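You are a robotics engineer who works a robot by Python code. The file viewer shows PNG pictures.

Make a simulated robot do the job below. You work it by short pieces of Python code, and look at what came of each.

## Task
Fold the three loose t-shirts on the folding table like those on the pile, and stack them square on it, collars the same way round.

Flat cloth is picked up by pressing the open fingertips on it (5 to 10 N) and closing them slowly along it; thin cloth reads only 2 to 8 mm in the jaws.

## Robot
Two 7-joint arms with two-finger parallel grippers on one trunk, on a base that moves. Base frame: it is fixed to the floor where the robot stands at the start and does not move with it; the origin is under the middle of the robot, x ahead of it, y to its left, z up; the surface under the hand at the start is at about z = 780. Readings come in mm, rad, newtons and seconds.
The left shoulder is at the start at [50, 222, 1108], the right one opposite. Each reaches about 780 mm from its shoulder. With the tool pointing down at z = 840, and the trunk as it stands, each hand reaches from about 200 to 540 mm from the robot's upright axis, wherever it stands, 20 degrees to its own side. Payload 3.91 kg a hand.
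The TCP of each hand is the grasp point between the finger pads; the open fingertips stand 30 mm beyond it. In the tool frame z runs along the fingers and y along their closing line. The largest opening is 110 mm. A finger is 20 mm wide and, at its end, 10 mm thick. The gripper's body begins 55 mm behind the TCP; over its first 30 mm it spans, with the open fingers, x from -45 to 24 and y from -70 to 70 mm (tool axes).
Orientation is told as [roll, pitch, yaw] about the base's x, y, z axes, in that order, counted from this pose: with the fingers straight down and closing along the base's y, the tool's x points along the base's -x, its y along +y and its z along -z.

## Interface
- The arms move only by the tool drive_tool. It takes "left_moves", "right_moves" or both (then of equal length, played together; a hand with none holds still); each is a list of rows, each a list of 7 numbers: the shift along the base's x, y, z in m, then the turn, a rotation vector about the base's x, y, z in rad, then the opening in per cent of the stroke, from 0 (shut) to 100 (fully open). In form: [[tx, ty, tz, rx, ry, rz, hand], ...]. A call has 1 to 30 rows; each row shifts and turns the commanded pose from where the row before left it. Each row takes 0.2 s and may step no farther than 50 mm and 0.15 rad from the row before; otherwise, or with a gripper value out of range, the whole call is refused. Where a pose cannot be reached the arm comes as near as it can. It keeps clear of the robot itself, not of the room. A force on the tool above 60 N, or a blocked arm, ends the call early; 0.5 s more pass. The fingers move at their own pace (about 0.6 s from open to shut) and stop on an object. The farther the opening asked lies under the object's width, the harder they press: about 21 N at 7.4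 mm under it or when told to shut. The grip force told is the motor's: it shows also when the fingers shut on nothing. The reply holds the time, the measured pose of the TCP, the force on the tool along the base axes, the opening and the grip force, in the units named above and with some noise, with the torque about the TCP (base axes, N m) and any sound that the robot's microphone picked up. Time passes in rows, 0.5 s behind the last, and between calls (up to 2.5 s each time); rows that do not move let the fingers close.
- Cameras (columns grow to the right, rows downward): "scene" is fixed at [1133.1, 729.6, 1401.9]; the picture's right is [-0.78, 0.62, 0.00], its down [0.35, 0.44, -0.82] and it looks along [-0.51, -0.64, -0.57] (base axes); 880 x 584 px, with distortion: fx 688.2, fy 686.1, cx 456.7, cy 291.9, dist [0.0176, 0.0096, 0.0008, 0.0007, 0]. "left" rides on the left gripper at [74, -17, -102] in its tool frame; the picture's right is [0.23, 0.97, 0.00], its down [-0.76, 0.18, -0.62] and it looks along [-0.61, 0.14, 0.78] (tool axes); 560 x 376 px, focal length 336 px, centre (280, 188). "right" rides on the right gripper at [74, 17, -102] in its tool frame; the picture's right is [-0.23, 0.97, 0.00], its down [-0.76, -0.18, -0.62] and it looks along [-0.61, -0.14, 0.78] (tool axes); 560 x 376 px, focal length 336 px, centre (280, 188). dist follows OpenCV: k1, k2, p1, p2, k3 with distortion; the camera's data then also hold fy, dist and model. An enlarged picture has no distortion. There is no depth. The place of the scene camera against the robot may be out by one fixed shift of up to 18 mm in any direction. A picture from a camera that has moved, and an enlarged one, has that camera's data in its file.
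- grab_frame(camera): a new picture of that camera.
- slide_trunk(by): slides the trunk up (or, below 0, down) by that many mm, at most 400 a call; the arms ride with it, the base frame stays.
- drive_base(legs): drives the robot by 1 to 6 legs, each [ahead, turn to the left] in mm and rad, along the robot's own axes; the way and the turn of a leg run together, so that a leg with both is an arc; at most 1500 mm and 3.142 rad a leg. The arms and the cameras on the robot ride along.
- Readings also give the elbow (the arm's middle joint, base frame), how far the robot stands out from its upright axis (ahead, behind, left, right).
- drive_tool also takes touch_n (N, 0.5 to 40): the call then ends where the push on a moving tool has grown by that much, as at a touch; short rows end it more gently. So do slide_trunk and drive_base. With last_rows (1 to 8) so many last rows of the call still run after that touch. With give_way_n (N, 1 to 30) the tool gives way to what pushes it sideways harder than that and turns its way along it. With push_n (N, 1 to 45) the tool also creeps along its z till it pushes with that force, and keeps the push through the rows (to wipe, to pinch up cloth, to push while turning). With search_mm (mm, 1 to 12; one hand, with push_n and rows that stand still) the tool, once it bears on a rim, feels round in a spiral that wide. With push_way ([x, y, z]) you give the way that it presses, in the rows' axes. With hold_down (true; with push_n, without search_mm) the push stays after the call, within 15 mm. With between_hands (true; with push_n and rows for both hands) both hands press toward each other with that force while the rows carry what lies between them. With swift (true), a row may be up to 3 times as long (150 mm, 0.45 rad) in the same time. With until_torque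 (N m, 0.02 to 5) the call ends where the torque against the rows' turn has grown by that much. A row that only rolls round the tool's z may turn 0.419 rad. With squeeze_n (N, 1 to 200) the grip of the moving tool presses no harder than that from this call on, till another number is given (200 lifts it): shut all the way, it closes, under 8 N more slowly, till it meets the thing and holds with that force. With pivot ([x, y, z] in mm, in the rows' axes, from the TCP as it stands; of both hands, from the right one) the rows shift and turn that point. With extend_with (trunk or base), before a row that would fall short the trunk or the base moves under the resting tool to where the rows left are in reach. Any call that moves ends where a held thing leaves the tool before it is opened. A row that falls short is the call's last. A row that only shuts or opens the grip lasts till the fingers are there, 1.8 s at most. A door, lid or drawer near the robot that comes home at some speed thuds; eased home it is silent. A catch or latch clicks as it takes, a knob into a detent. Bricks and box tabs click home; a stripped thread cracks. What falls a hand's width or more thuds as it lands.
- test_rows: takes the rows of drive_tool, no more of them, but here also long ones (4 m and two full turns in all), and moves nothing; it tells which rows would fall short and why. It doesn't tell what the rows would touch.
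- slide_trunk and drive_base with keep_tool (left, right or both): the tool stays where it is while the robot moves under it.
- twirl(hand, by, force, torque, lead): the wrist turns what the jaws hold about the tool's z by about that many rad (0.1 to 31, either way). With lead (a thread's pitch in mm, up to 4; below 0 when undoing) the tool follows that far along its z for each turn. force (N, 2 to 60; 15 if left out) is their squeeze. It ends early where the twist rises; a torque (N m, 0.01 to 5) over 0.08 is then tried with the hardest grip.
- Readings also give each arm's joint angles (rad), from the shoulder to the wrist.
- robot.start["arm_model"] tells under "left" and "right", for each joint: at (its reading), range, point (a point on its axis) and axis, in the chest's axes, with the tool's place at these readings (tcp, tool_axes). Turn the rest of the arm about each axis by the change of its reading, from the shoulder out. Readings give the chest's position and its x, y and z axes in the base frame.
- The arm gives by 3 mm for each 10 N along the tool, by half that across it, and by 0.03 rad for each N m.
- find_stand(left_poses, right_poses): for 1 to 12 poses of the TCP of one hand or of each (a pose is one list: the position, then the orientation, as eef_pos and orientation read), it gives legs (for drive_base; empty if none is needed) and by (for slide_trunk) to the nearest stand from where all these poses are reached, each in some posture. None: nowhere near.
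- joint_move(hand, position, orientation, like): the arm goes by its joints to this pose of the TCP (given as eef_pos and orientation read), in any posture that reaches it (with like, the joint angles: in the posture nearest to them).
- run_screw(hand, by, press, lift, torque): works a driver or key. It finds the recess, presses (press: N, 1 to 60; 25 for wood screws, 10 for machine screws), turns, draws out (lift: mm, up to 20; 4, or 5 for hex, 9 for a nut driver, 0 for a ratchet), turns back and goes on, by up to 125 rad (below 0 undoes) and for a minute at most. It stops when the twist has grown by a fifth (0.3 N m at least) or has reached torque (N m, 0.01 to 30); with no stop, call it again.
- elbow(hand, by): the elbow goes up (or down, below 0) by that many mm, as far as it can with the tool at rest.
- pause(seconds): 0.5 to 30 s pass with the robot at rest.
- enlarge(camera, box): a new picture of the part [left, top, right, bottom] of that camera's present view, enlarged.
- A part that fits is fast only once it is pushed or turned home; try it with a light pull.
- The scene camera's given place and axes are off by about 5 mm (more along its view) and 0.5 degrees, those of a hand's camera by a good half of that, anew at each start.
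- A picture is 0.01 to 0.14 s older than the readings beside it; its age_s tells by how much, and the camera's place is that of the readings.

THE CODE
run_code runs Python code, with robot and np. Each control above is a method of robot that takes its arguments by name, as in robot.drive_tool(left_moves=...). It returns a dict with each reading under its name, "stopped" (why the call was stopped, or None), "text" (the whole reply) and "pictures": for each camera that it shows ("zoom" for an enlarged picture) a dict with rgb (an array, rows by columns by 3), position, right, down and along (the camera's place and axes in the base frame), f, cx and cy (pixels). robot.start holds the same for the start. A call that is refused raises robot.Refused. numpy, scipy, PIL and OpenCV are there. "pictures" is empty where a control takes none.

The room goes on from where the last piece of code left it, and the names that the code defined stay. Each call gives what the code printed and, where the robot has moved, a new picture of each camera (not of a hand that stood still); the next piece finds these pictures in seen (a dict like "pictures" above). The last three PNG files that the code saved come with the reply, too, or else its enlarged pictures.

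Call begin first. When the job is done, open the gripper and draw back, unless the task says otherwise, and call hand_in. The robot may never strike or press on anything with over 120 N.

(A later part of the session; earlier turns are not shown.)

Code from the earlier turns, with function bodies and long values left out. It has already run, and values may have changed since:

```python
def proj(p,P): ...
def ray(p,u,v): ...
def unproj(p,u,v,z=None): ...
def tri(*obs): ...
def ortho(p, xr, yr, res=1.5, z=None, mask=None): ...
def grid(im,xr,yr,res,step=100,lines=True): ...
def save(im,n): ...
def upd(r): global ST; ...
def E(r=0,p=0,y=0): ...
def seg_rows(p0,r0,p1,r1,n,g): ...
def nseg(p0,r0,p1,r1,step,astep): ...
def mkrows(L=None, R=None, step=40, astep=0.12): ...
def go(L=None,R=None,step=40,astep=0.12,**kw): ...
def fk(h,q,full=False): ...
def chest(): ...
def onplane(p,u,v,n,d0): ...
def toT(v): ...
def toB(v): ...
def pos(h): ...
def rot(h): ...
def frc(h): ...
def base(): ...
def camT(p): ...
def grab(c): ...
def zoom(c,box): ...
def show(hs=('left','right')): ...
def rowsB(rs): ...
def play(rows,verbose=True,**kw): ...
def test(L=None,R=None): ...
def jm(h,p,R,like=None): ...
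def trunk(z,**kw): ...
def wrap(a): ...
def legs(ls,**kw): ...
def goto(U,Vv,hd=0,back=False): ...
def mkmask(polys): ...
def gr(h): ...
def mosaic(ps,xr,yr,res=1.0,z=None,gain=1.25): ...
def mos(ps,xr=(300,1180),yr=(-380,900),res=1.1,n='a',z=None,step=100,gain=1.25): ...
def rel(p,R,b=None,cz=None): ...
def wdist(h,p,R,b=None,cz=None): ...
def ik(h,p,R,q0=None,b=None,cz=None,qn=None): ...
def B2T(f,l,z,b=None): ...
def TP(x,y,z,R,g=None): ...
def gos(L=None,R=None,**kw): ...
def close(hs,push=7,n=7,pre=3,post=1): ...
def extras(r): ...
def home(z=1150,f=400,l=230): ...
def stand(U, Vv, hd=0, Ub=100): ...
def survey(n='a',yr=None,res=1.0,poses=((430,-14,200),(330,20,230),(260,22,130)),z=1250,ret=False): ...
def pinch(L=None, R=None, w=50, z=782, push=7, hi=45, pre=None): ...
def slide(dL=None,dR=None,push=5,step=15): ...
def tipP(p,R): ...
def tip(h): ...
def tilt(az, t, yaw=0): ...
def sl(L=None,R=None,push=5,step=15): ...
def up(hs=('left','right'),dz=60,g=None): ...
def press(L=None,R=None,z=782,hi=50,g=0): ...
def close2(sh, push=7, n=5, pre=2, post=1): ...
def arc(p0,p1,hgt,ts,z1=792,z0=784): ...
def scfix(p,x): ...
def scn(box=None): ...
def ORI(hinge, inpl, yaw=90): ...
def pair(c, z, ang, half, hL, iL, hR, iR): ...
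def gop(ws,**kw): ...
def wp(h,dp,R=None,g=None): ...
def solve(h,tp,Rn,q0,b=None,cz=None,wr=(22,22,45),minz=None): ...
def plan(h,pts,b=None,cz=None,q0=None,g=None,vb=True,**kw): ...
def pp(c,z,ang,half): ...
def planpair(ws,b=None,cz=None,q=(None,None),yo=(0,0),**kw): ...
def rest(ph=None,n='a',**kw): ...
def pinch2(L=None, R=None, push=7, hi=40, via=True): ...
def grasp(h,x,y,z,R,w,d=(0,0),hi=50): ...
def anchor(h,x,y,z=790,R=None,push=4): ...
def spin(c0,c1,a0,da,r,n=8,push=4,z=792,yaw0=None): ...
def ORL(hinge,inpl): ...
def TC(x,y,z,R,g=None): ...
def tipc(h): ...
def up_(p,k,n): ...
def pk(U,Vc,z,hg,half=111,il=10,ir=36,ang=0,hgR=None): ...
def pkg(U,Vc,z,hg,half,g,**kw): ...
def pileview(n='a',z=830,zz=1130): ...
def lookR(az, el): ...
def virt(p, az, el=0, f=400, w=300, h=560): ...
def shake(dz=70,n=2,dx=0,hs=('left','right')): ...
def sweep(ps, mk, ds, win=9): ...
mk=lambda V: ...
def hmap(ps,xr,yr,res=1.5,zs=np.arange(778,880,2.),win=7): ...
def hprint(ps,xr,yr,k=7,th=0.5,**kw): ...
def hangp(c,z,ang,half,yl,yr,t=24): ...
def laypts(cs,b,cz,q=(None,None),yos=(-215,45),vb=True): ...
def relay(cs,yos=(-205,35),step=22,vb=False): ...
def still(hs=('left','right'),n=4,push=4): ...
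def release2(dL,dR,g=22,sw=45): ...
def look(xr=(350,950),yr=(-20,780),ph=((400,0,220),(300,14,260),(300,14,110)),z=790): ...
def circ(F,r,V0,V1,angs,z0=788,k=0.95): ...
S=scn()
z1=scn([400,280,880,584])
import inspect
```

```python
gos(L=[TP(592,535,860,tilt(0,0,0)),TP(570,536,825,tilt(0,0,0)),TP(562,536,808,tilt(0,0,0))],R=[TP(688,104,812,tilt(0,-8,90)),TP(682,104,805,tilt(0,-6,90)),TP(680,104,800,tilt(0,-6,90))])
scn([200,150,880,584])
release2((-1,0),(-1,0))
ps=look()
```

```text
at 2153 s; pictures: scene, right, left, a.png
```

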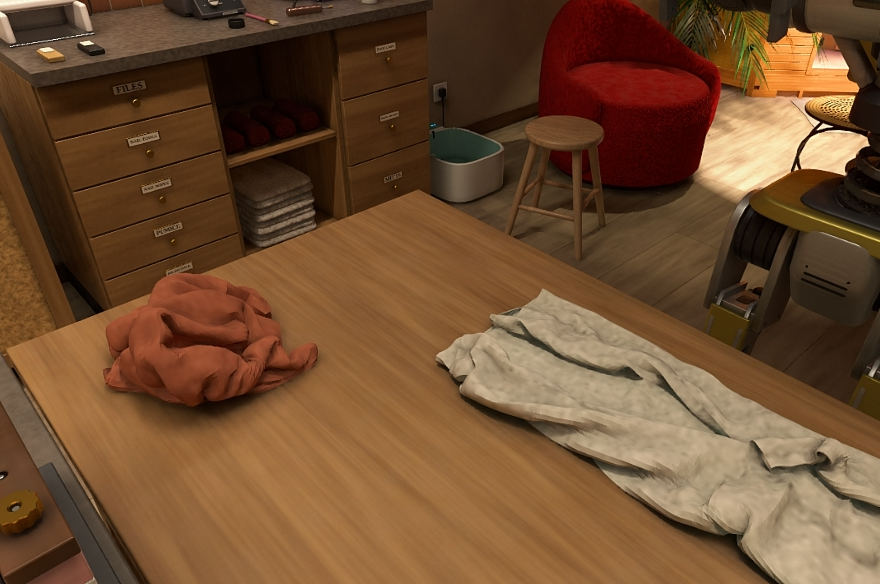

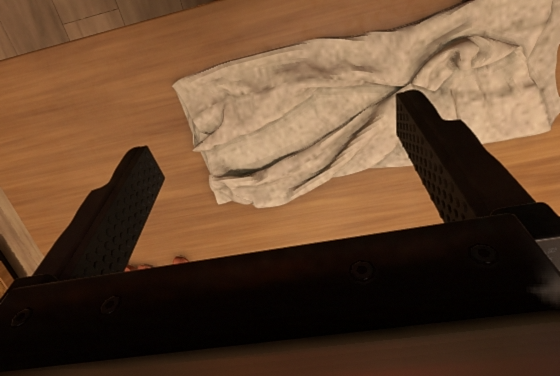

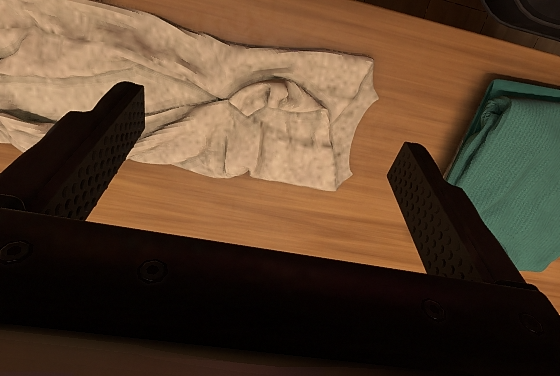

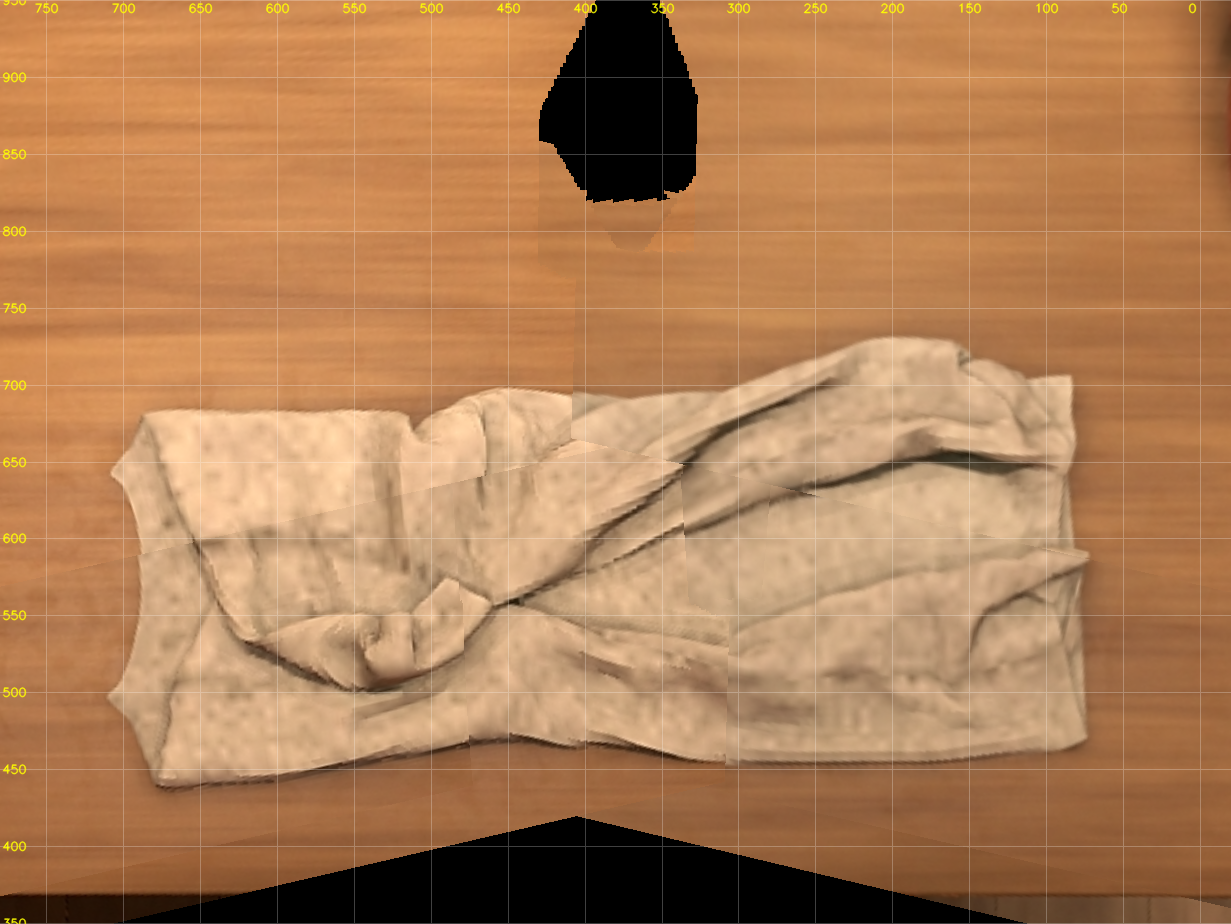

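```python
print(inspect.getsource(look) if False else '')
gos(L=[wp('left',[0,0,0])]) if False else None
show()
gos(L=[(np.array([520,560,1060.]),E(0,-14,0),100)],R=[(np.array([520,230,1060.]),E(0,-14,0),100)])
p1=gr('left');q1=gr('right')
gos(L=[(np.array([520,470,1060.]),E(0,-14,0),100)],R=[(np.array([520,140,1060.]),E(0,-14,0),100)])
p2=gr('left');q2=gr('right')
hprint([p1,p2],(430,740),(380,720))
hprint([q1,q2],(430,750),(60,380))
mos([p1,p2,q1,q2],xr=(400,800),yr=(30,750),res=0.55,z=792)
```

```text
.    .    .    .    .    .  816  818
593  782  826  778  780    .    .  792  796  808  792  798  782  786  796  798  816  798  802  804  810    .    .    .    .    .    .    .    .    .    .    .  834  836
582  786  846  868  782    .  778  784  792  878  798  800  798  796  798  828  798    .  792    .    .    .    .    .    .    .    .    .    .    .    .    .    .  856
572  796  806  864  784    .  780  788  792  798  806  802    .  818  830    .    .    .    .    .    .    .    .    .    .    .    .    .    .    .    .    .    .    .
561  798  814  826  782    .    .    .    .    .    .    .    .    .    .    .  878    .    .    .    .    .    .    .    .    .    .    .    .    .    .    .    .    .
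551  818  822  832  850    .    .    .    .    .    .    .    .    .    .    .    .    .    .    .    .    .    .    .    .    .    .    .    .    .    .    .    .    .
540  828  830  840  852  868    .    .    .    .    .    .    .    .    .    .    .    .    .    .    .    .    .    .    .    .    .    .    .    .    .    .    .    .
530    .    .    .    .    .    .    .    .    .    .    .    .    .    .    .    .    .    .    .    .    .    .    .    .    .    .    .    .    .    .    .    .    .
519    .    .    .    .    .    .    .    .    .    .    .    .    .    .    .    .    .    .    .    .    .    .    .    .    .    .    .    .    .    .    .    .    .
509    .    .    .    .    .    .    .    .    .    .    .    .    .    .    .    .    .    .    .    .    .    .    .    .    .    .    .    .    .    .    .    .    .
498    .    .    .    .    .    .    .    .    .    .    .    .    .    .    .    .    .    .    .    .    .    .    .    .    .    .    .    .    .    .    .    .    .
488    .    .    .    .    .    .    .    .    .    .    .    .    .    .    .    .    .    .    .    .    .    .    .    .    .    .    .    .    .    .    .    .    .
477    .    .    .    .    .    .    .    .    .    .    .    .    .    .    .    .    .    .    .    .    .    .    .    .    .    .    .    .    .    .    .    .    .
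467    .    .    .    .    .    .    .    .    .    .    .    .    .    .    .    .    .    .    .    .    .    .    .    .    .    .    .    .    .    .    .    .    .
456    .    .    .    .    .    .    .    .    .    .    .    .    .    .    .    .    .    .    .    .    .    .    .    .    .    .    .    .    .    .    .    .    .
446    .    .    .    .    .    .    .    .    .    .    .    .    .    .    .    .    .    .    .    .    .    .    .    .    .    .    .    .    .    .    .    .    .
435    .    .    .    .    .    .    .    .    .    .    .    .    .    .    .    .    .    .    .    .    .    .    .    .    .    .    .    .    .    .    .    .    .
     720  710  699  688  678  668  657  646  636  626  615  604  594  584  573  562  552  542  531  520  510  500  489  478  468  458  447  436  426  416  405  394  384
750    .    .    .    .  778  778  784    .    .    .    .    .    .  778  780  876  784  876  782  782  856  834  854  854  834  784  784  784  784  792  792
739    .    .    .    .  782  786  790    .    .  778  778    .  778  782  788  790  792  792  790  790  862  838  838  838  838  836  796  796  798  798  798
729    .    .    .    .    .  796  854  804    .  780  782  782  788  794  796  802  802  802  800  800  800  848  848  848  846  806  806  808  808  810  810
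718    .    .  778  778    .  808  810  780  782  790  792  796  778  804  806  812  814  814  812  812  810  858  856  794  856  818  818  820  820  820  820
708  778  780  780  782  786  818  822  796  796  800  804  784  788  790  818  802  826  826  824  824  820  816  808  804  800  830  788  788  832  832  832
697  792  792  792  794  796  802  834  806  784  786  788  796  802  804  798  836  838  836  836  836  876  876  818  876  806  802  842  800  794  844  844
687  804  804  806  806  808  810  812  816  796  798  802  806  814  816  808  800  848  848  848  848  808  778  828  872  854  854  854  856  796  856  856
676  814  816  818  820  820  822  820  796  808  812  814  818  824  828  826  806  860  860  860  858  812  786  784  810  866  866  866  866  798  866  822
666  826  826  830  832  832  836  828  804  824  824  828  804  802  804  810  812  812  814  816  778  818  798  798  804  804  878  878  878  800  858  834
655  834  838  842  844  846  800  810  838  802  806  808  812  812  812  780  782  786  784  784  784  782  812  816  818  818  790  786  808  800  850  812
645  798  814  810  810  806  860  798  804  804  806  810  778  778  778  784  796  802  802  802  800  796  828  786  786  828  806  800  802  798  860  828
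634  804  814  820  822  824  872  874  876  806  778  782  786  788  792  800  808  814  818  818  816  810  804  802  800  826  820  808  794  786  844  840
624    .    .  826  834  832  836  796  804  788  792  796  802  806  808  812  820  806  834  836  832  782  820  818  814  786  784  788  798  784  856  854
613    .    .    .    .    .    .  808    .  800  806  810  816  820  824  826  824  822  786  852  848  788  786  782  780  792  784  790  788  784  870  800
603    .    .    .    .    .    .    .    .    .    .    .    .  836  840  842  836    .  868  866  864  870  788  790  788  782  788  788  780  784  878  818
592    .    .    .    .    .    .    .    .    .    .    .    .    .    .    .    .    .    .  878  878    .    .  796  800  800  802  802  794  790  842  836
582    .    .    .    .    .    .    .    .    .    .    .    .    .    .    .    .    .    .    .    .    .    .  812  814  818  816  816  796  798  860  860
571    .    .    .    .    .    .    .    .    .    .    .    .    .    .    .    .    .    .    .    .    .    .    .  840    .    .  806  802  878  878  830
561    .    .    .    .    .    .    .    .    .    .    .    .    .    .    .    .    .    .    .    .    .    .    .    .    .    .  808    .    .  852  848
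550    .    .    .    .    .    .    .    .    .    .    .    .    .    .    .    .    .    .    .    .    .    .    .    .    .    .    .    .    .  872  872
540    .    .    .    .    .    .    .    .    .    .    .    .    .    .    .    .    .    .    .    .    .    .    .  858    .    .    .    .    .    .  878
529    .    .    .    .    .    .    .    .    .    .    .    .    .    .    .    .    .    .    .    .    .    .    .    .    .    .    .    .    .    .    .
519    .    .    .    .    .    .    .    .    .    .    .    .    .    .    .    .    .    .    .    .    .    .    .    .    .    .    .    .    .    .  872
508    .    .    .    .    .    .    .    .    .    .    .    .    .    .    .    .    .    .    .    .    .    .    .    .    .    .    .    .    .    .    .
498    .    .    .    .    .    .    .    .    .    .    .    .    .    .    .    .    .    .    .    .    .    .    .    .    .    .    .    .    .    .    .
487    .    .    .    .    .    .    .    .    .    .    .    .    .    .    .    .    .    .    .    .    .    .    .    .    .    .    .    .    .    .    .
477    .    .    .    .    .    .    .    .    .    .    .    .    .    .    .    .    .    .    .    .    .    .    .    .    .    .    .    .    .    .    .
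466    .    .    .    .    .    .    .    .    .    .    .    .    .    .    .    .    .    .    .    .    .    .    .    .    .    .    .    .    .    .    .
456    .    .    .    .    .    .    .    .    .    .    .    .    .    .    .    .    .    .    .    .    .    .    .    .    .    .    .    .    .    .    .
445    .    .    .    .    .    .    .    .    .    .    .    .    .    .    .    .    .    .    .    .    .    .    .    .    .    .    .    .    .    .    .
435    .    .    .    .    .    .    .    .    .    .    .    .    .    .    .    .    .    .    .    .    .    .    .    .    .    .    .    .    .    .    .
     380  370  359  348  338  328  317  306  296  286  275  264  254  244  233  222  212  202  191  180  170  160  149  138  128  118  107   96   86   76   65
at 2156 s; pictures: scene, right, left, a.png
```

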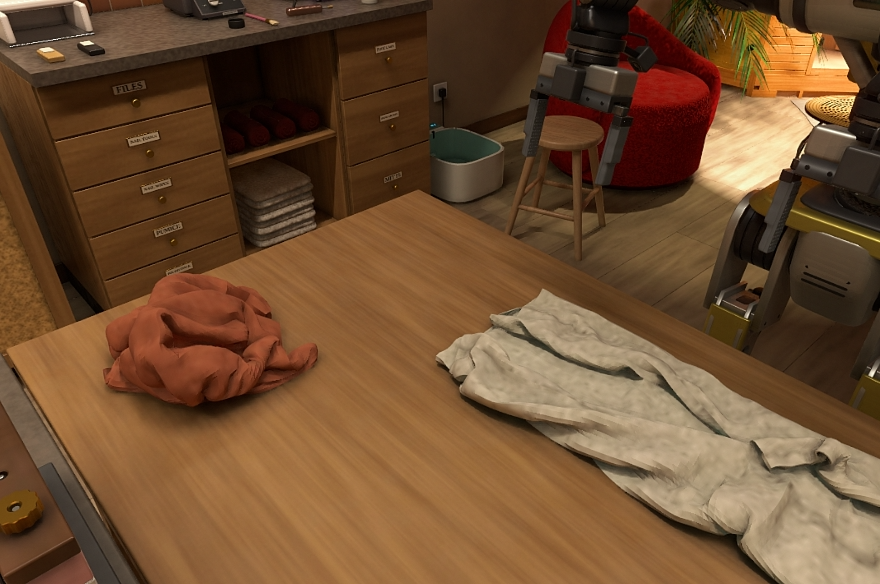

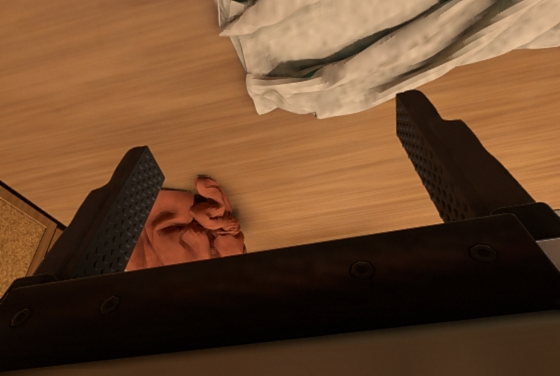

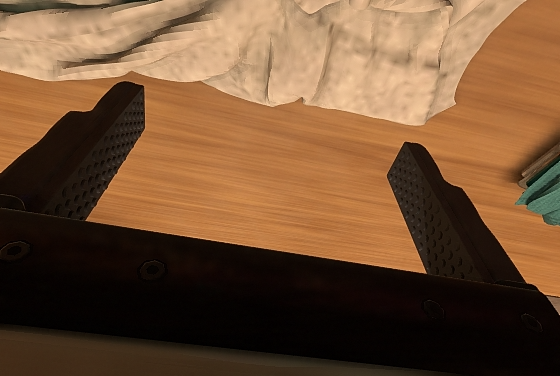

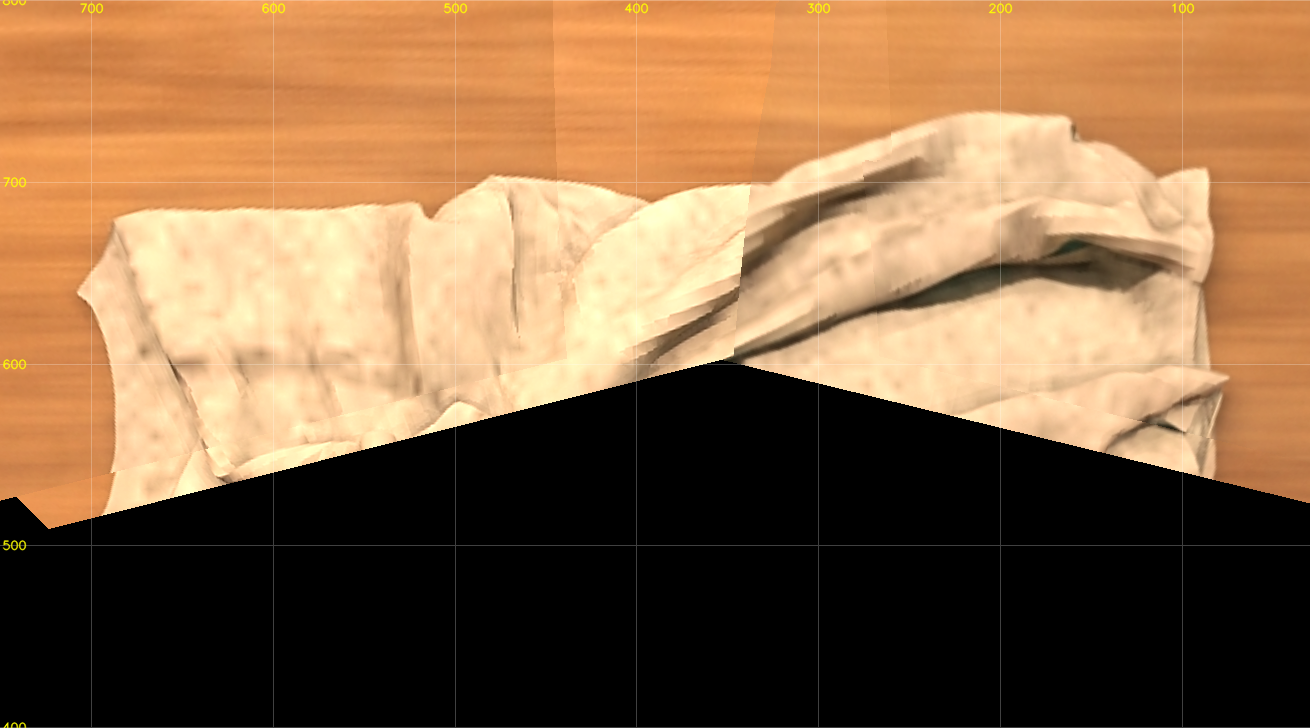

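```python
gos(L=[(np.array([500,560,1060.]),E(0,8,0),100)],R=[(np.array([500,200,1060.]),E(0,8,0),100)])
p1=gr('left');q1=gr('right')
mos([p1,q1],xr=(400,800),yr=(30,750),res=0.55,z=792)
scn([400,260,880,584])
```

```text
at 2157 s; pictures: scene, right, left, a.png
```

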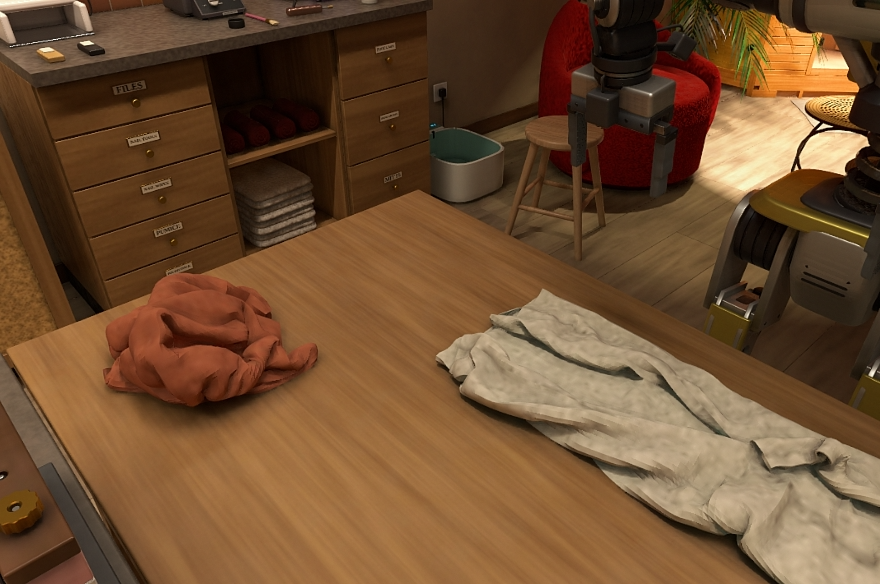

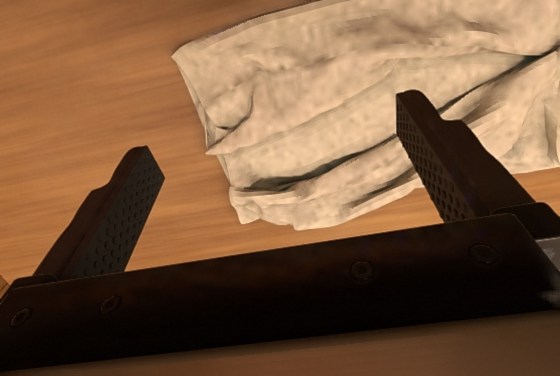

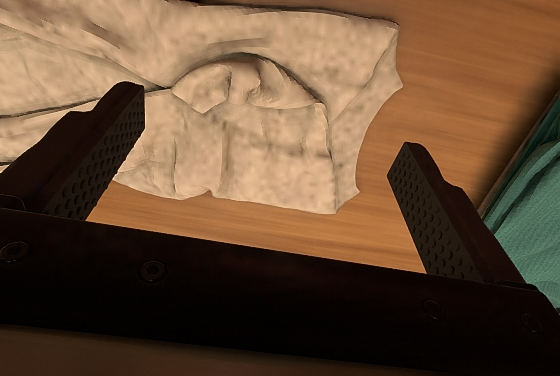

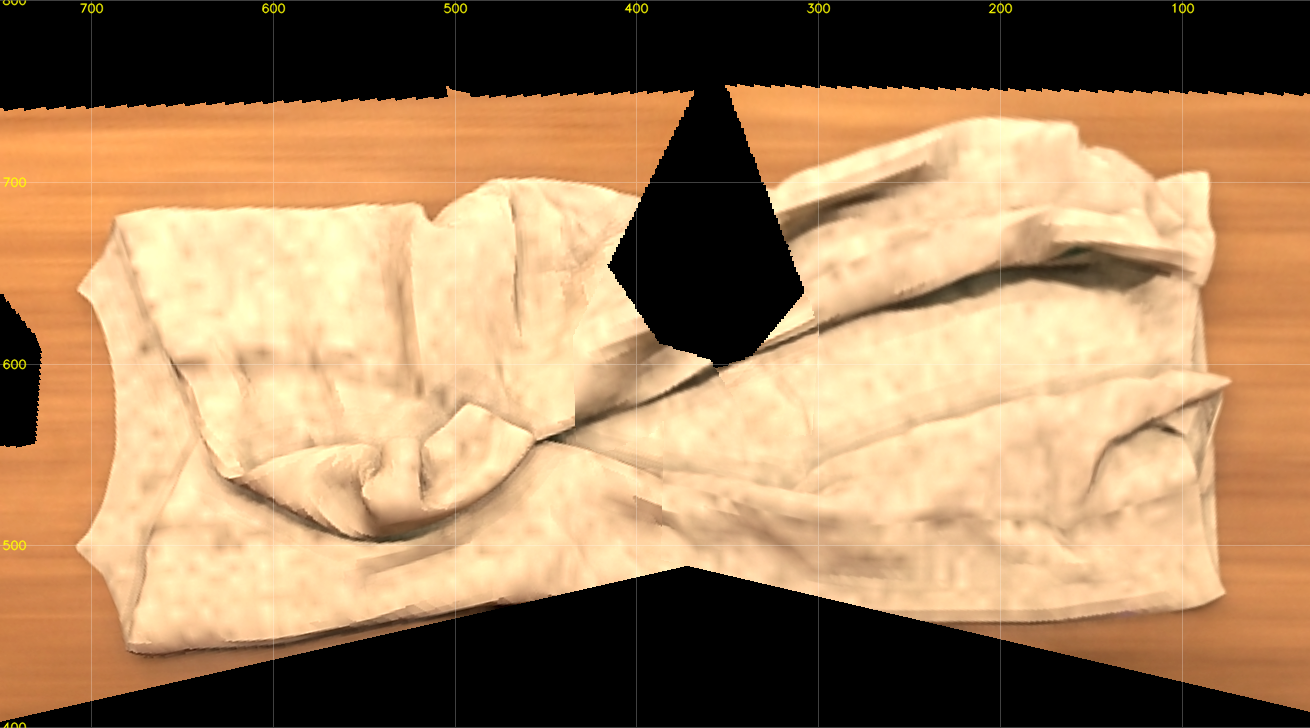

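```python
import inspect
home(1100) if False else None
```

```text
at 2157 s; pictures: none, as the robot has not moved
```

```python
home(1100,f=330)
stand(165,520,0)
trunk(1100)
ps=look(xr=(380,800),yr=(30,760))
show()
```

```text
base [164.2 518.6   0.3]
left pos [ 463.8  630.1 1252.2] ori [ 0.2 14.2  0.1] F [-0.  -0.6  0.1] w 109.9 gf 0.0 elb [ 408.  897. 1405.] q [ 2.29  0.61 -1.72  1.91  2.45 -1.72  1.29]
right pos [ 464.6  410.8 1249.8] ori [-0.1 14.1  0.3] F [ 0.7 -0.3  0.8] w 109.5 gf 0.0 elb [ 409.  143. 1412.] q [ 2.33  0.62 -1.77  1.92  2.46 -1.68  1.28]
t 2179.2 base [164.2 518.6   0.3] chestz 1240.0 stopped None 06:17
at 2179 s; pictures: scene, right, left, a.png
```

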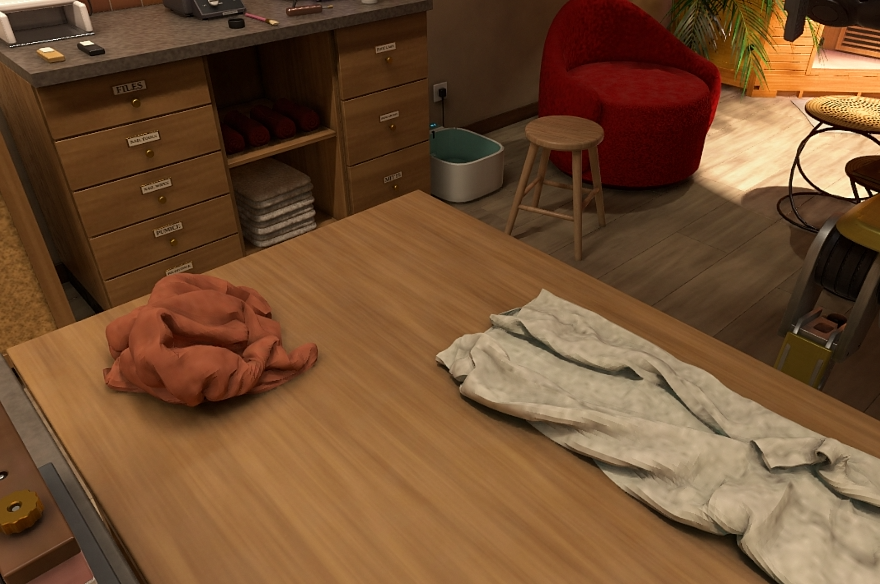

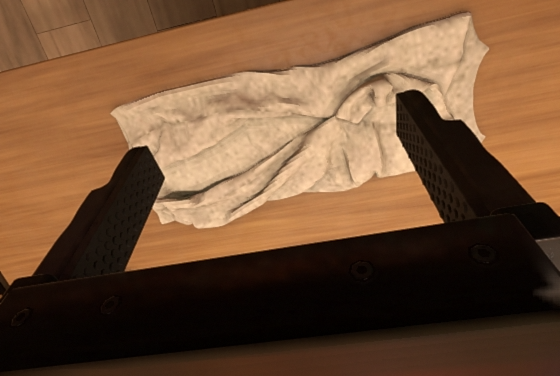

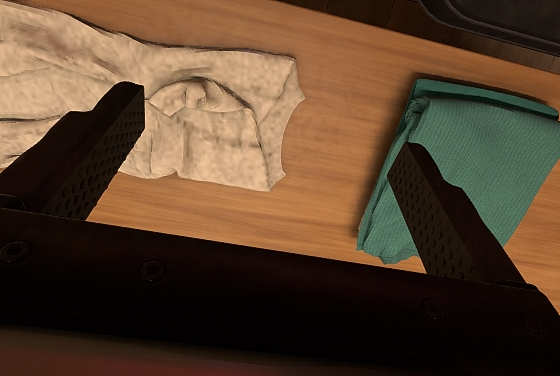

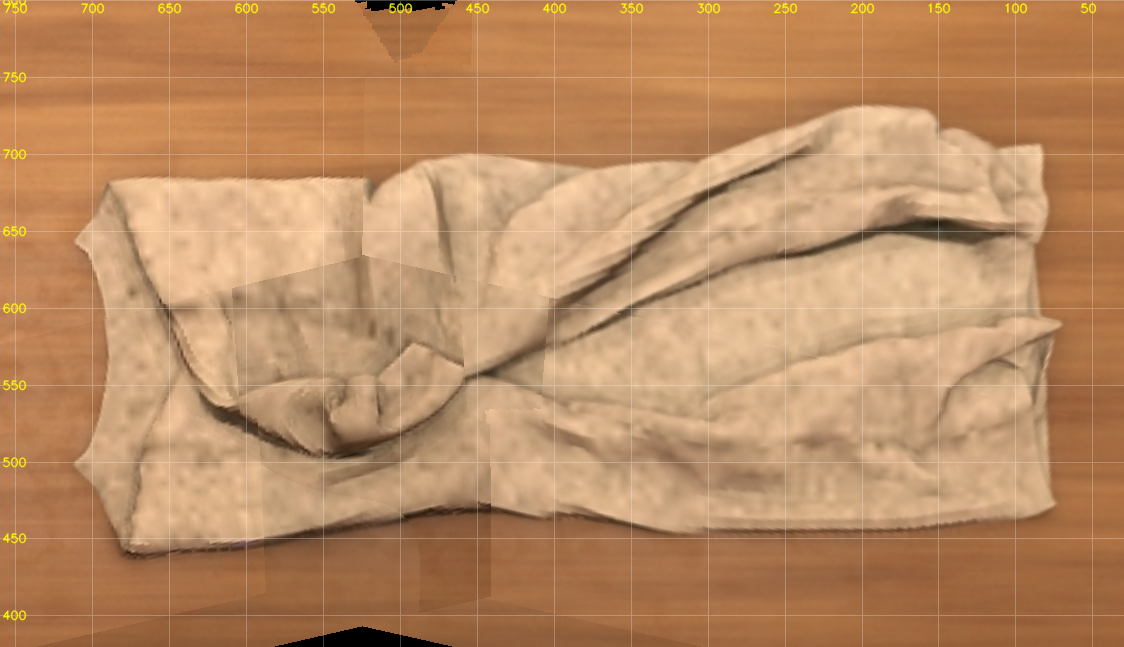

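```python
trunk(1080)
press(L=(655,545,E(0,0,0),792),R=(491,470,E(0,0,0),792),g=78)
still(n=4,push=4); print(tip('left'),tip('right'))
sl(L=[(685,545)],R=[(460,470)],push=4,step=8)
up(dz=70)
ps=look(xr=(380,800),yr=(30,760))
```

```text
[655.51 544.11 787.43] [493.36 470.05 789.14]
  left tip [683.9 543.4 784.5] F [-1.2 -0.2  2.2]
  right tip [459.4 470.1 783.6] F [1.9 0.9 2.5]
at 2198 s; pictures: scene, left, a.png
```

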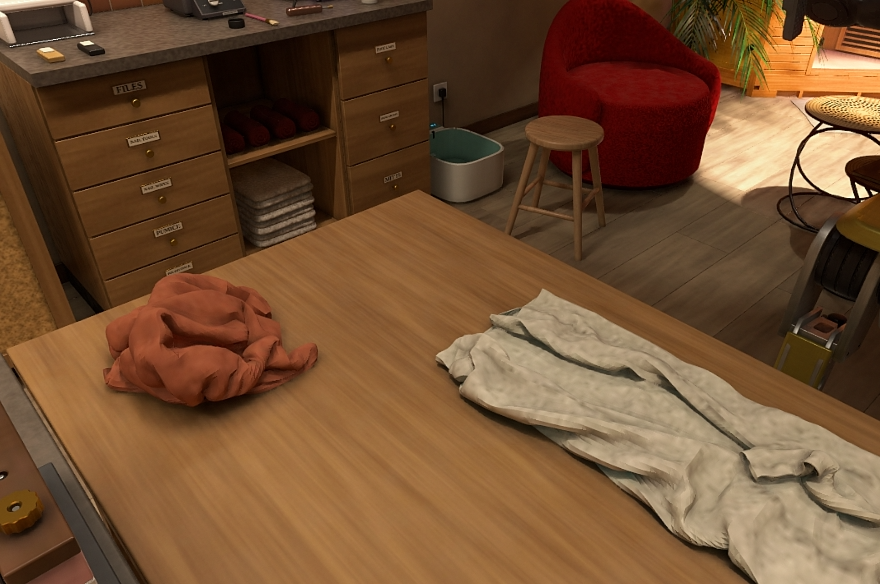

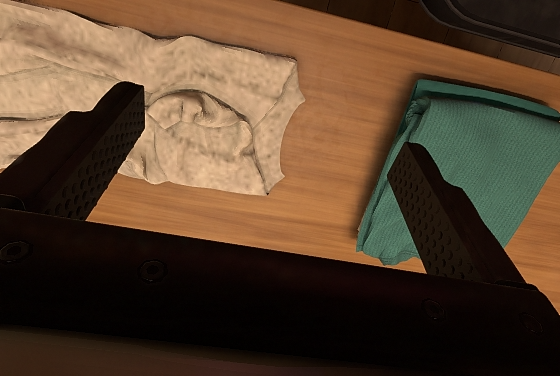

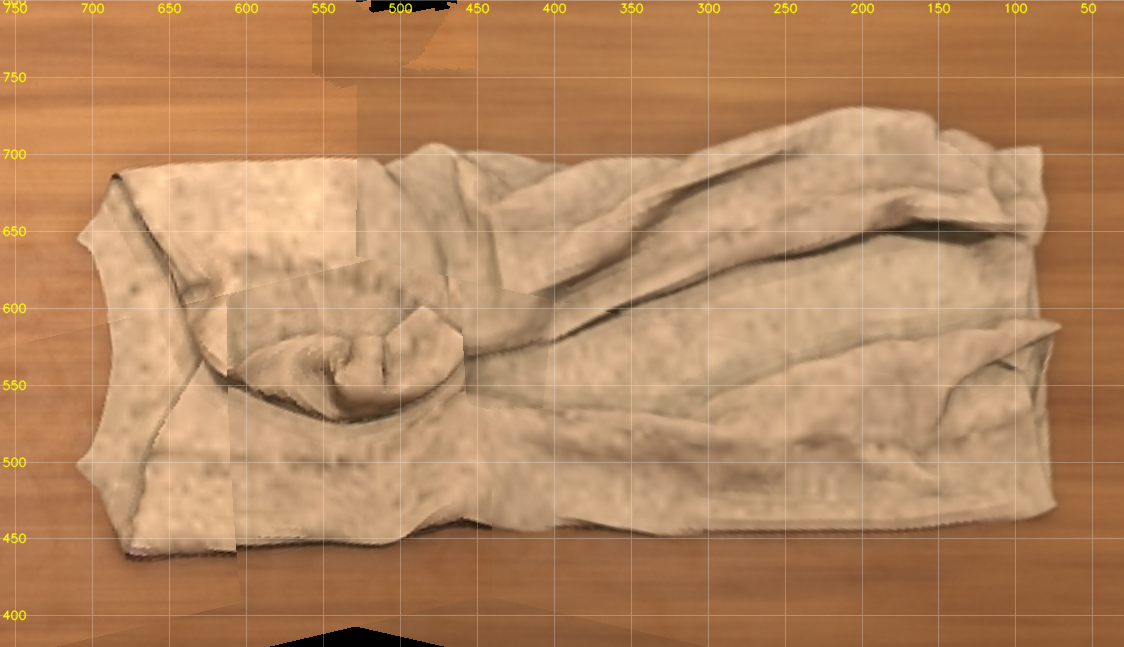

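```python
trunk(1080)
press(L=(660,612,E(0,0,0),790),R=(470,612,E(0,0,0),790),g=70)
still(n=4,push=4); print(tip('left'),tip('right'))
sl(L=[(690,614)],R=[(466,612)],push=4,step=8)
up(dz=50)
press(L=(668,405,E(0,0,0),794),R=(488,425,E(0,0,0),792),g=75)
still(n=4,push=4); print(tip('left'),tip('right'))
sl(L=[(692,405)],R=[(462,425)],push=4,step=8)
up(dz=70)
ps=look(xr=(380,800),yr=(30,760))
```

```text
[658.69 612.16 786.11] [469.38 611.74 785.97]
  left tip [690.6 612.8 786. ] F [-2.8 -0.4  3.5]
  right tip [469.  611.9 786.1] F [1.9 0.4 2.7]
[667.01 406.44 790.08] [488.53 424.64 788.14]
NOT MOVED left hand would fall short: row 1 (row 1: joint 2 at its end (1 is at the shoulder); short by 7.0 mm and 0.0 rad; no clear posture reaches the last pose from here; it does with the base 100.0 mm ahead and 0.0 to the left; it does with the tool turned by [-0.175, -0.192, 0.0] rad about the base axes; with extend_with the robot looks for a place from which the rows are in reach)
Traceback (most recent call last):
  File "code230", line 8, in <module>
    sl(L=[(692,405)],R=[(462,425)],push=4,step=8)
    ~~^^^^^^^^^^^^^^^^^^^^^^^^^^^^^^^^^^^^^^^^^^^
  File "code36", line 12, in sl
    gos(**W,step=step,astep=0.05,push_n=push,push_way=[0,0,-1])
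    ~~~^^^^^^^^^^^^^^^^^^^^^^^^^^^^^^^^^^^^^^^^^^^^^^^^^^^^^^^^
  File "code26", line 8, in gos
    print('NOT MOVED',r['text']); raise RuntimeError('reach')
                                  ^^^^^^^^^^^^^^^^^^^^^^^^^^^
RuntimeError: reach
at 2211 s; pictures: scene, right, left
```

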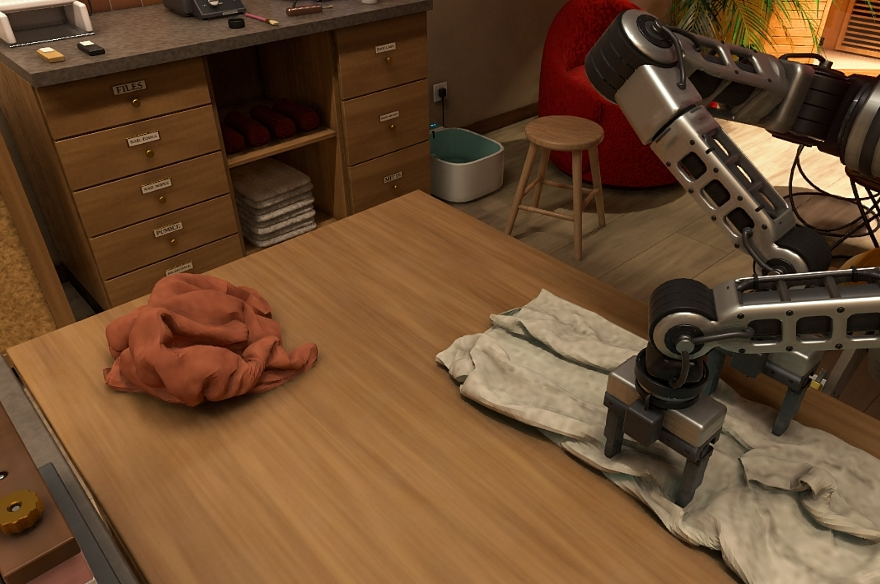

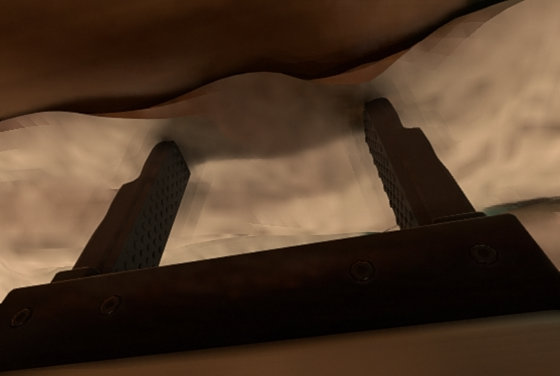

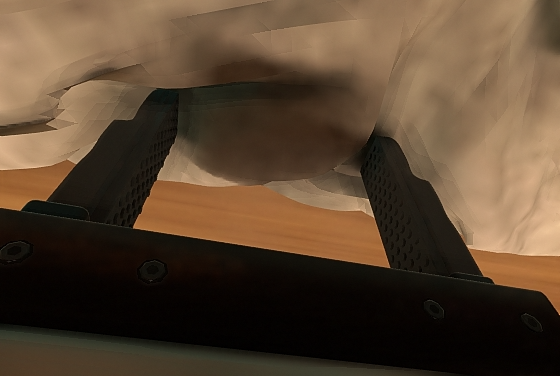

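```python
sl(L=[(690,406,tilt(0,9,0))],R=[(462,425)],push=4,step=8)
up(dz=70)
ps=look(xr=(380,800),yr=(30,760))
```

```text
left tip [689.7 404.7 785.3] F [-1.9  0.2  2.6]
  right tip [462.6 423.8 786. ] F [1.8 0.1 1.1]
at 2222 s; pictures: scene, right, left, a.png
```

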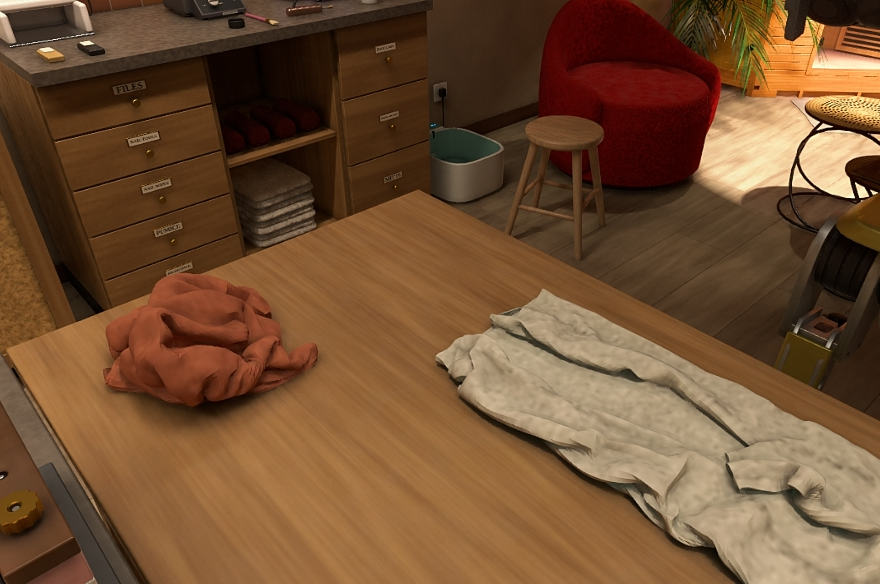

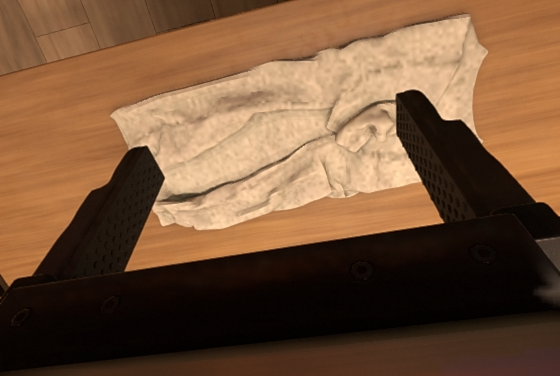

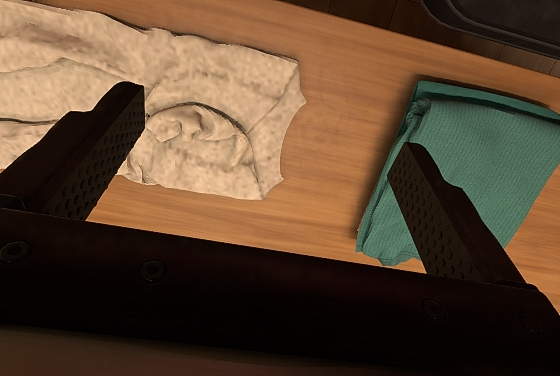

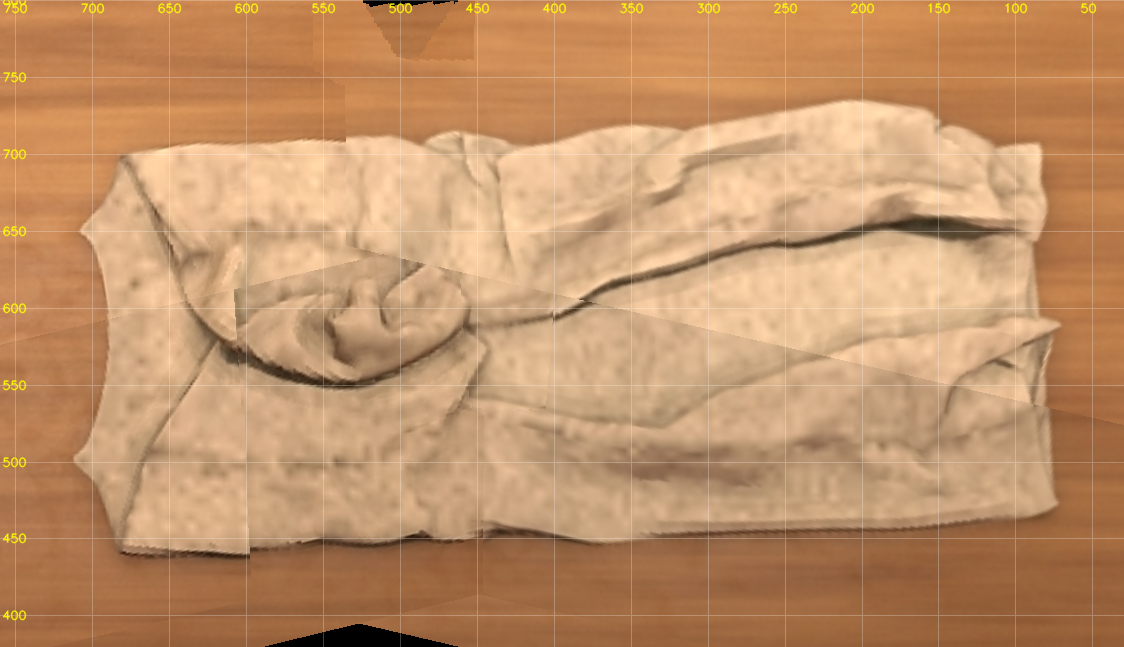

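```python
trunk(1100)
gos(L=[(np.array([520,560,950.]),E(0,12,0),100)])
p1=gr('left')
gos(L=[(np.array([520,500,950.]),E(0,12,0),100)])
p2=gr('left')
hprint([p1,p2],(530,660),(450,620))
mos([p1],xr=(460,700),yr=(400,680),res=0.3,z=800,step=20,gain=1.0)
scn([680,400,880,560])
```

```text
660  796  802  802  798  778  794  798  812  788  802  812  812  812  812  798  794  812
649  796  802  804  796  794  798  800  794  796  798  802  796  822  822  824  790  784
639  802  802  782  788  792  796  794  800  800  804  804  806  804  838  838  792  790
628  806  804  800  798  800  850  806  848  850  810  812  850  800  852  850  850  802
618  792  796  804  788  786  788  864  864  864  864  864  800  804  864  864  864  864
607  802  804  808  794  796  800  804  878  878  878  878  806  806  878  878  878  850
597  804  804  802  804  808  810  814  818  826  834    .  816  814  812  812  812    .
586  806  810  812  814  814  816    .  824  830  836  822  796    .  812  810  820    .
576  808  816    .    .  816  820  828  832  838  840  836  820  820  778  778  820    .
565    .  818  806  814  822  826  778  840  816  778  778  778  784  790  792    .    .
555  782  782  810  816  806  798  784  820  778  778  786  794  804  798    .    .    .
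544  782  784  784  826  826  824  822  822  812  808  806  790  782  784    .    .    .
534  786  786  788    .    .  844  844  840  834  830    .  796  802  802    .    .  854
     620  610  599  588  578  568  557  546  536  526  515  504  494  484  473  462  452
at 2227 s; pictures: scene, right, left, a.png
```

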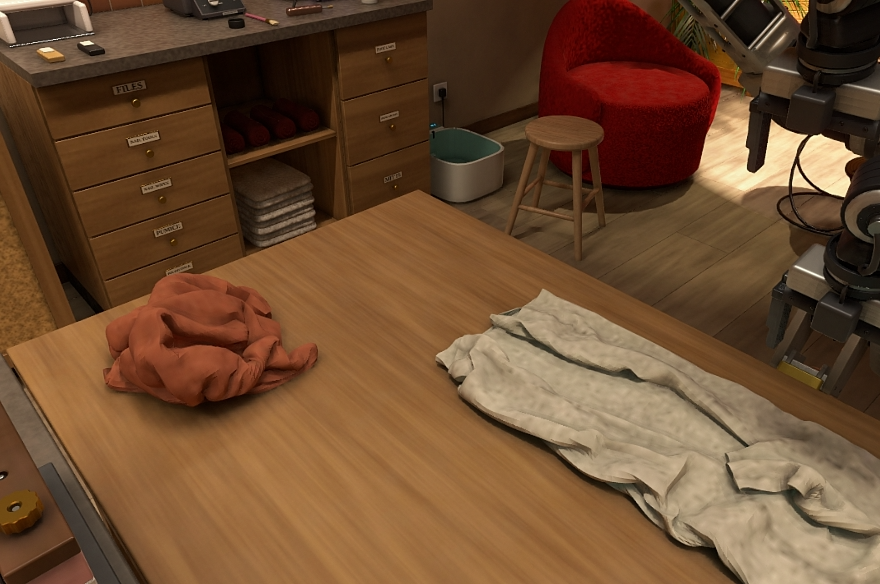

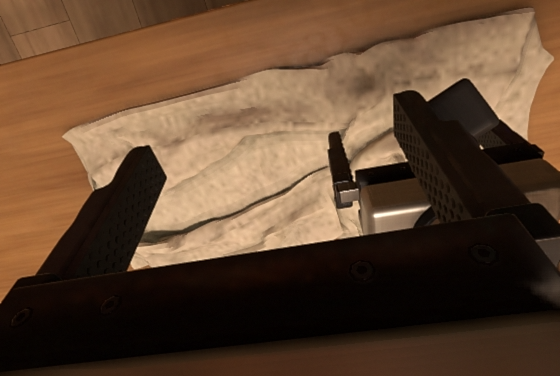

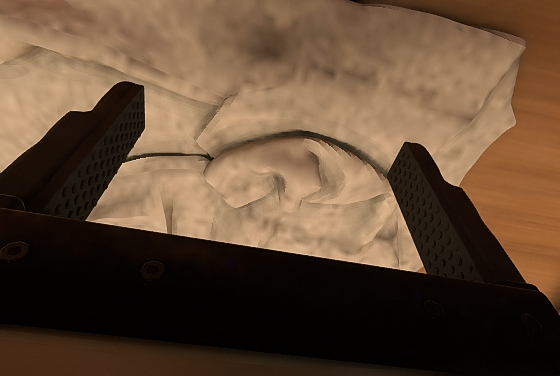

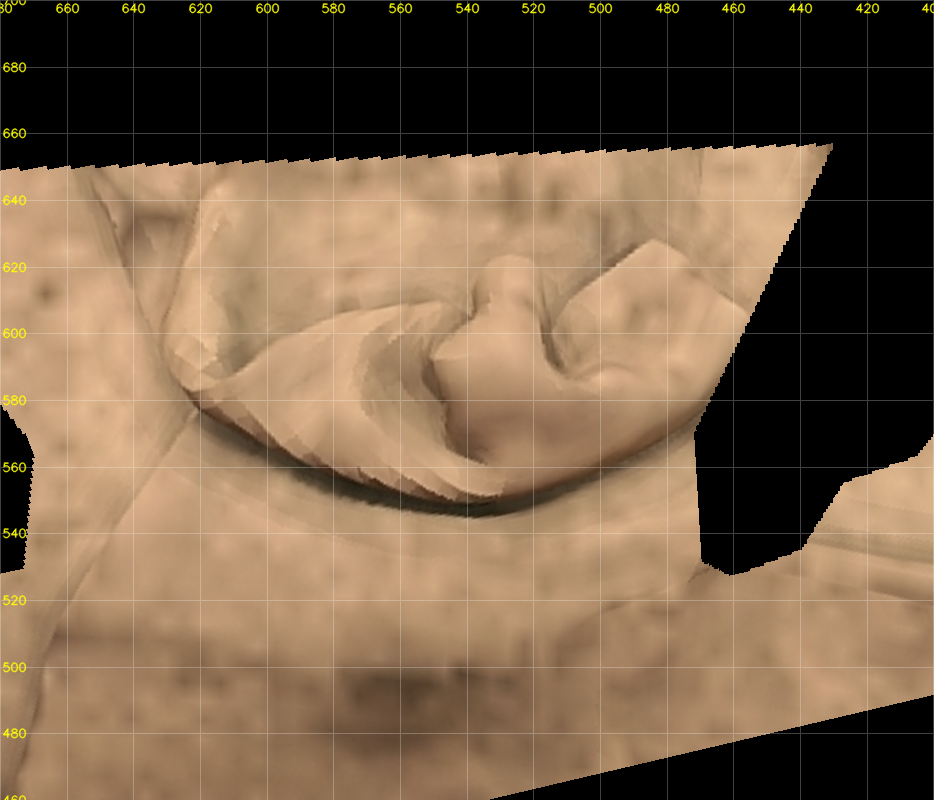

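```python
home(1100,f=330) if False else None
gos(R=[(B2T(330,-260,1100),E(0,0,0),100)])
grasp('left',597,530,811,E(0,0,0),42)
gos(L=[TP(575,530,838,E(0,0,0)),TP(545,530,838,E(0,0,0)),TP(520,530,820,E(0,0,0)),TP(503,530,803,E(0,0,0))],step=15)
scn([680,380,880,560]); show()
```

```text
left tip [596.1 530.2 813.1] w 4.6 gf 20.9 F [ 0.1 -0.4  0.6]
left pos [503.1 529.9 832.9] ori [ 0.2 -0.2 -0.1] F [0.4 0.5 0.1] w 4.6 gf 20.5 elb [ 496.  763. 1192.] q [ 1.93  0.12 -2.19  1.94  1.74 -0.93  1.64]
right pos [ 496.2  263.5 1099. ] ori [ 0.2 -0.3  0.1] F [ 0.   0.3 -0.7] w 109.2 gf 0.0 elb [ 321.   44. 1225.] q [ 2.55  1.08 -2.01  2.06  2.16 -1.76  0.95]
t 2235.0 base [164.2 518.6   0.3] chestz 1098.9 stopped None 06:24
at 2235 s; pictures: scene, right, left, 2167_zoom.png
```

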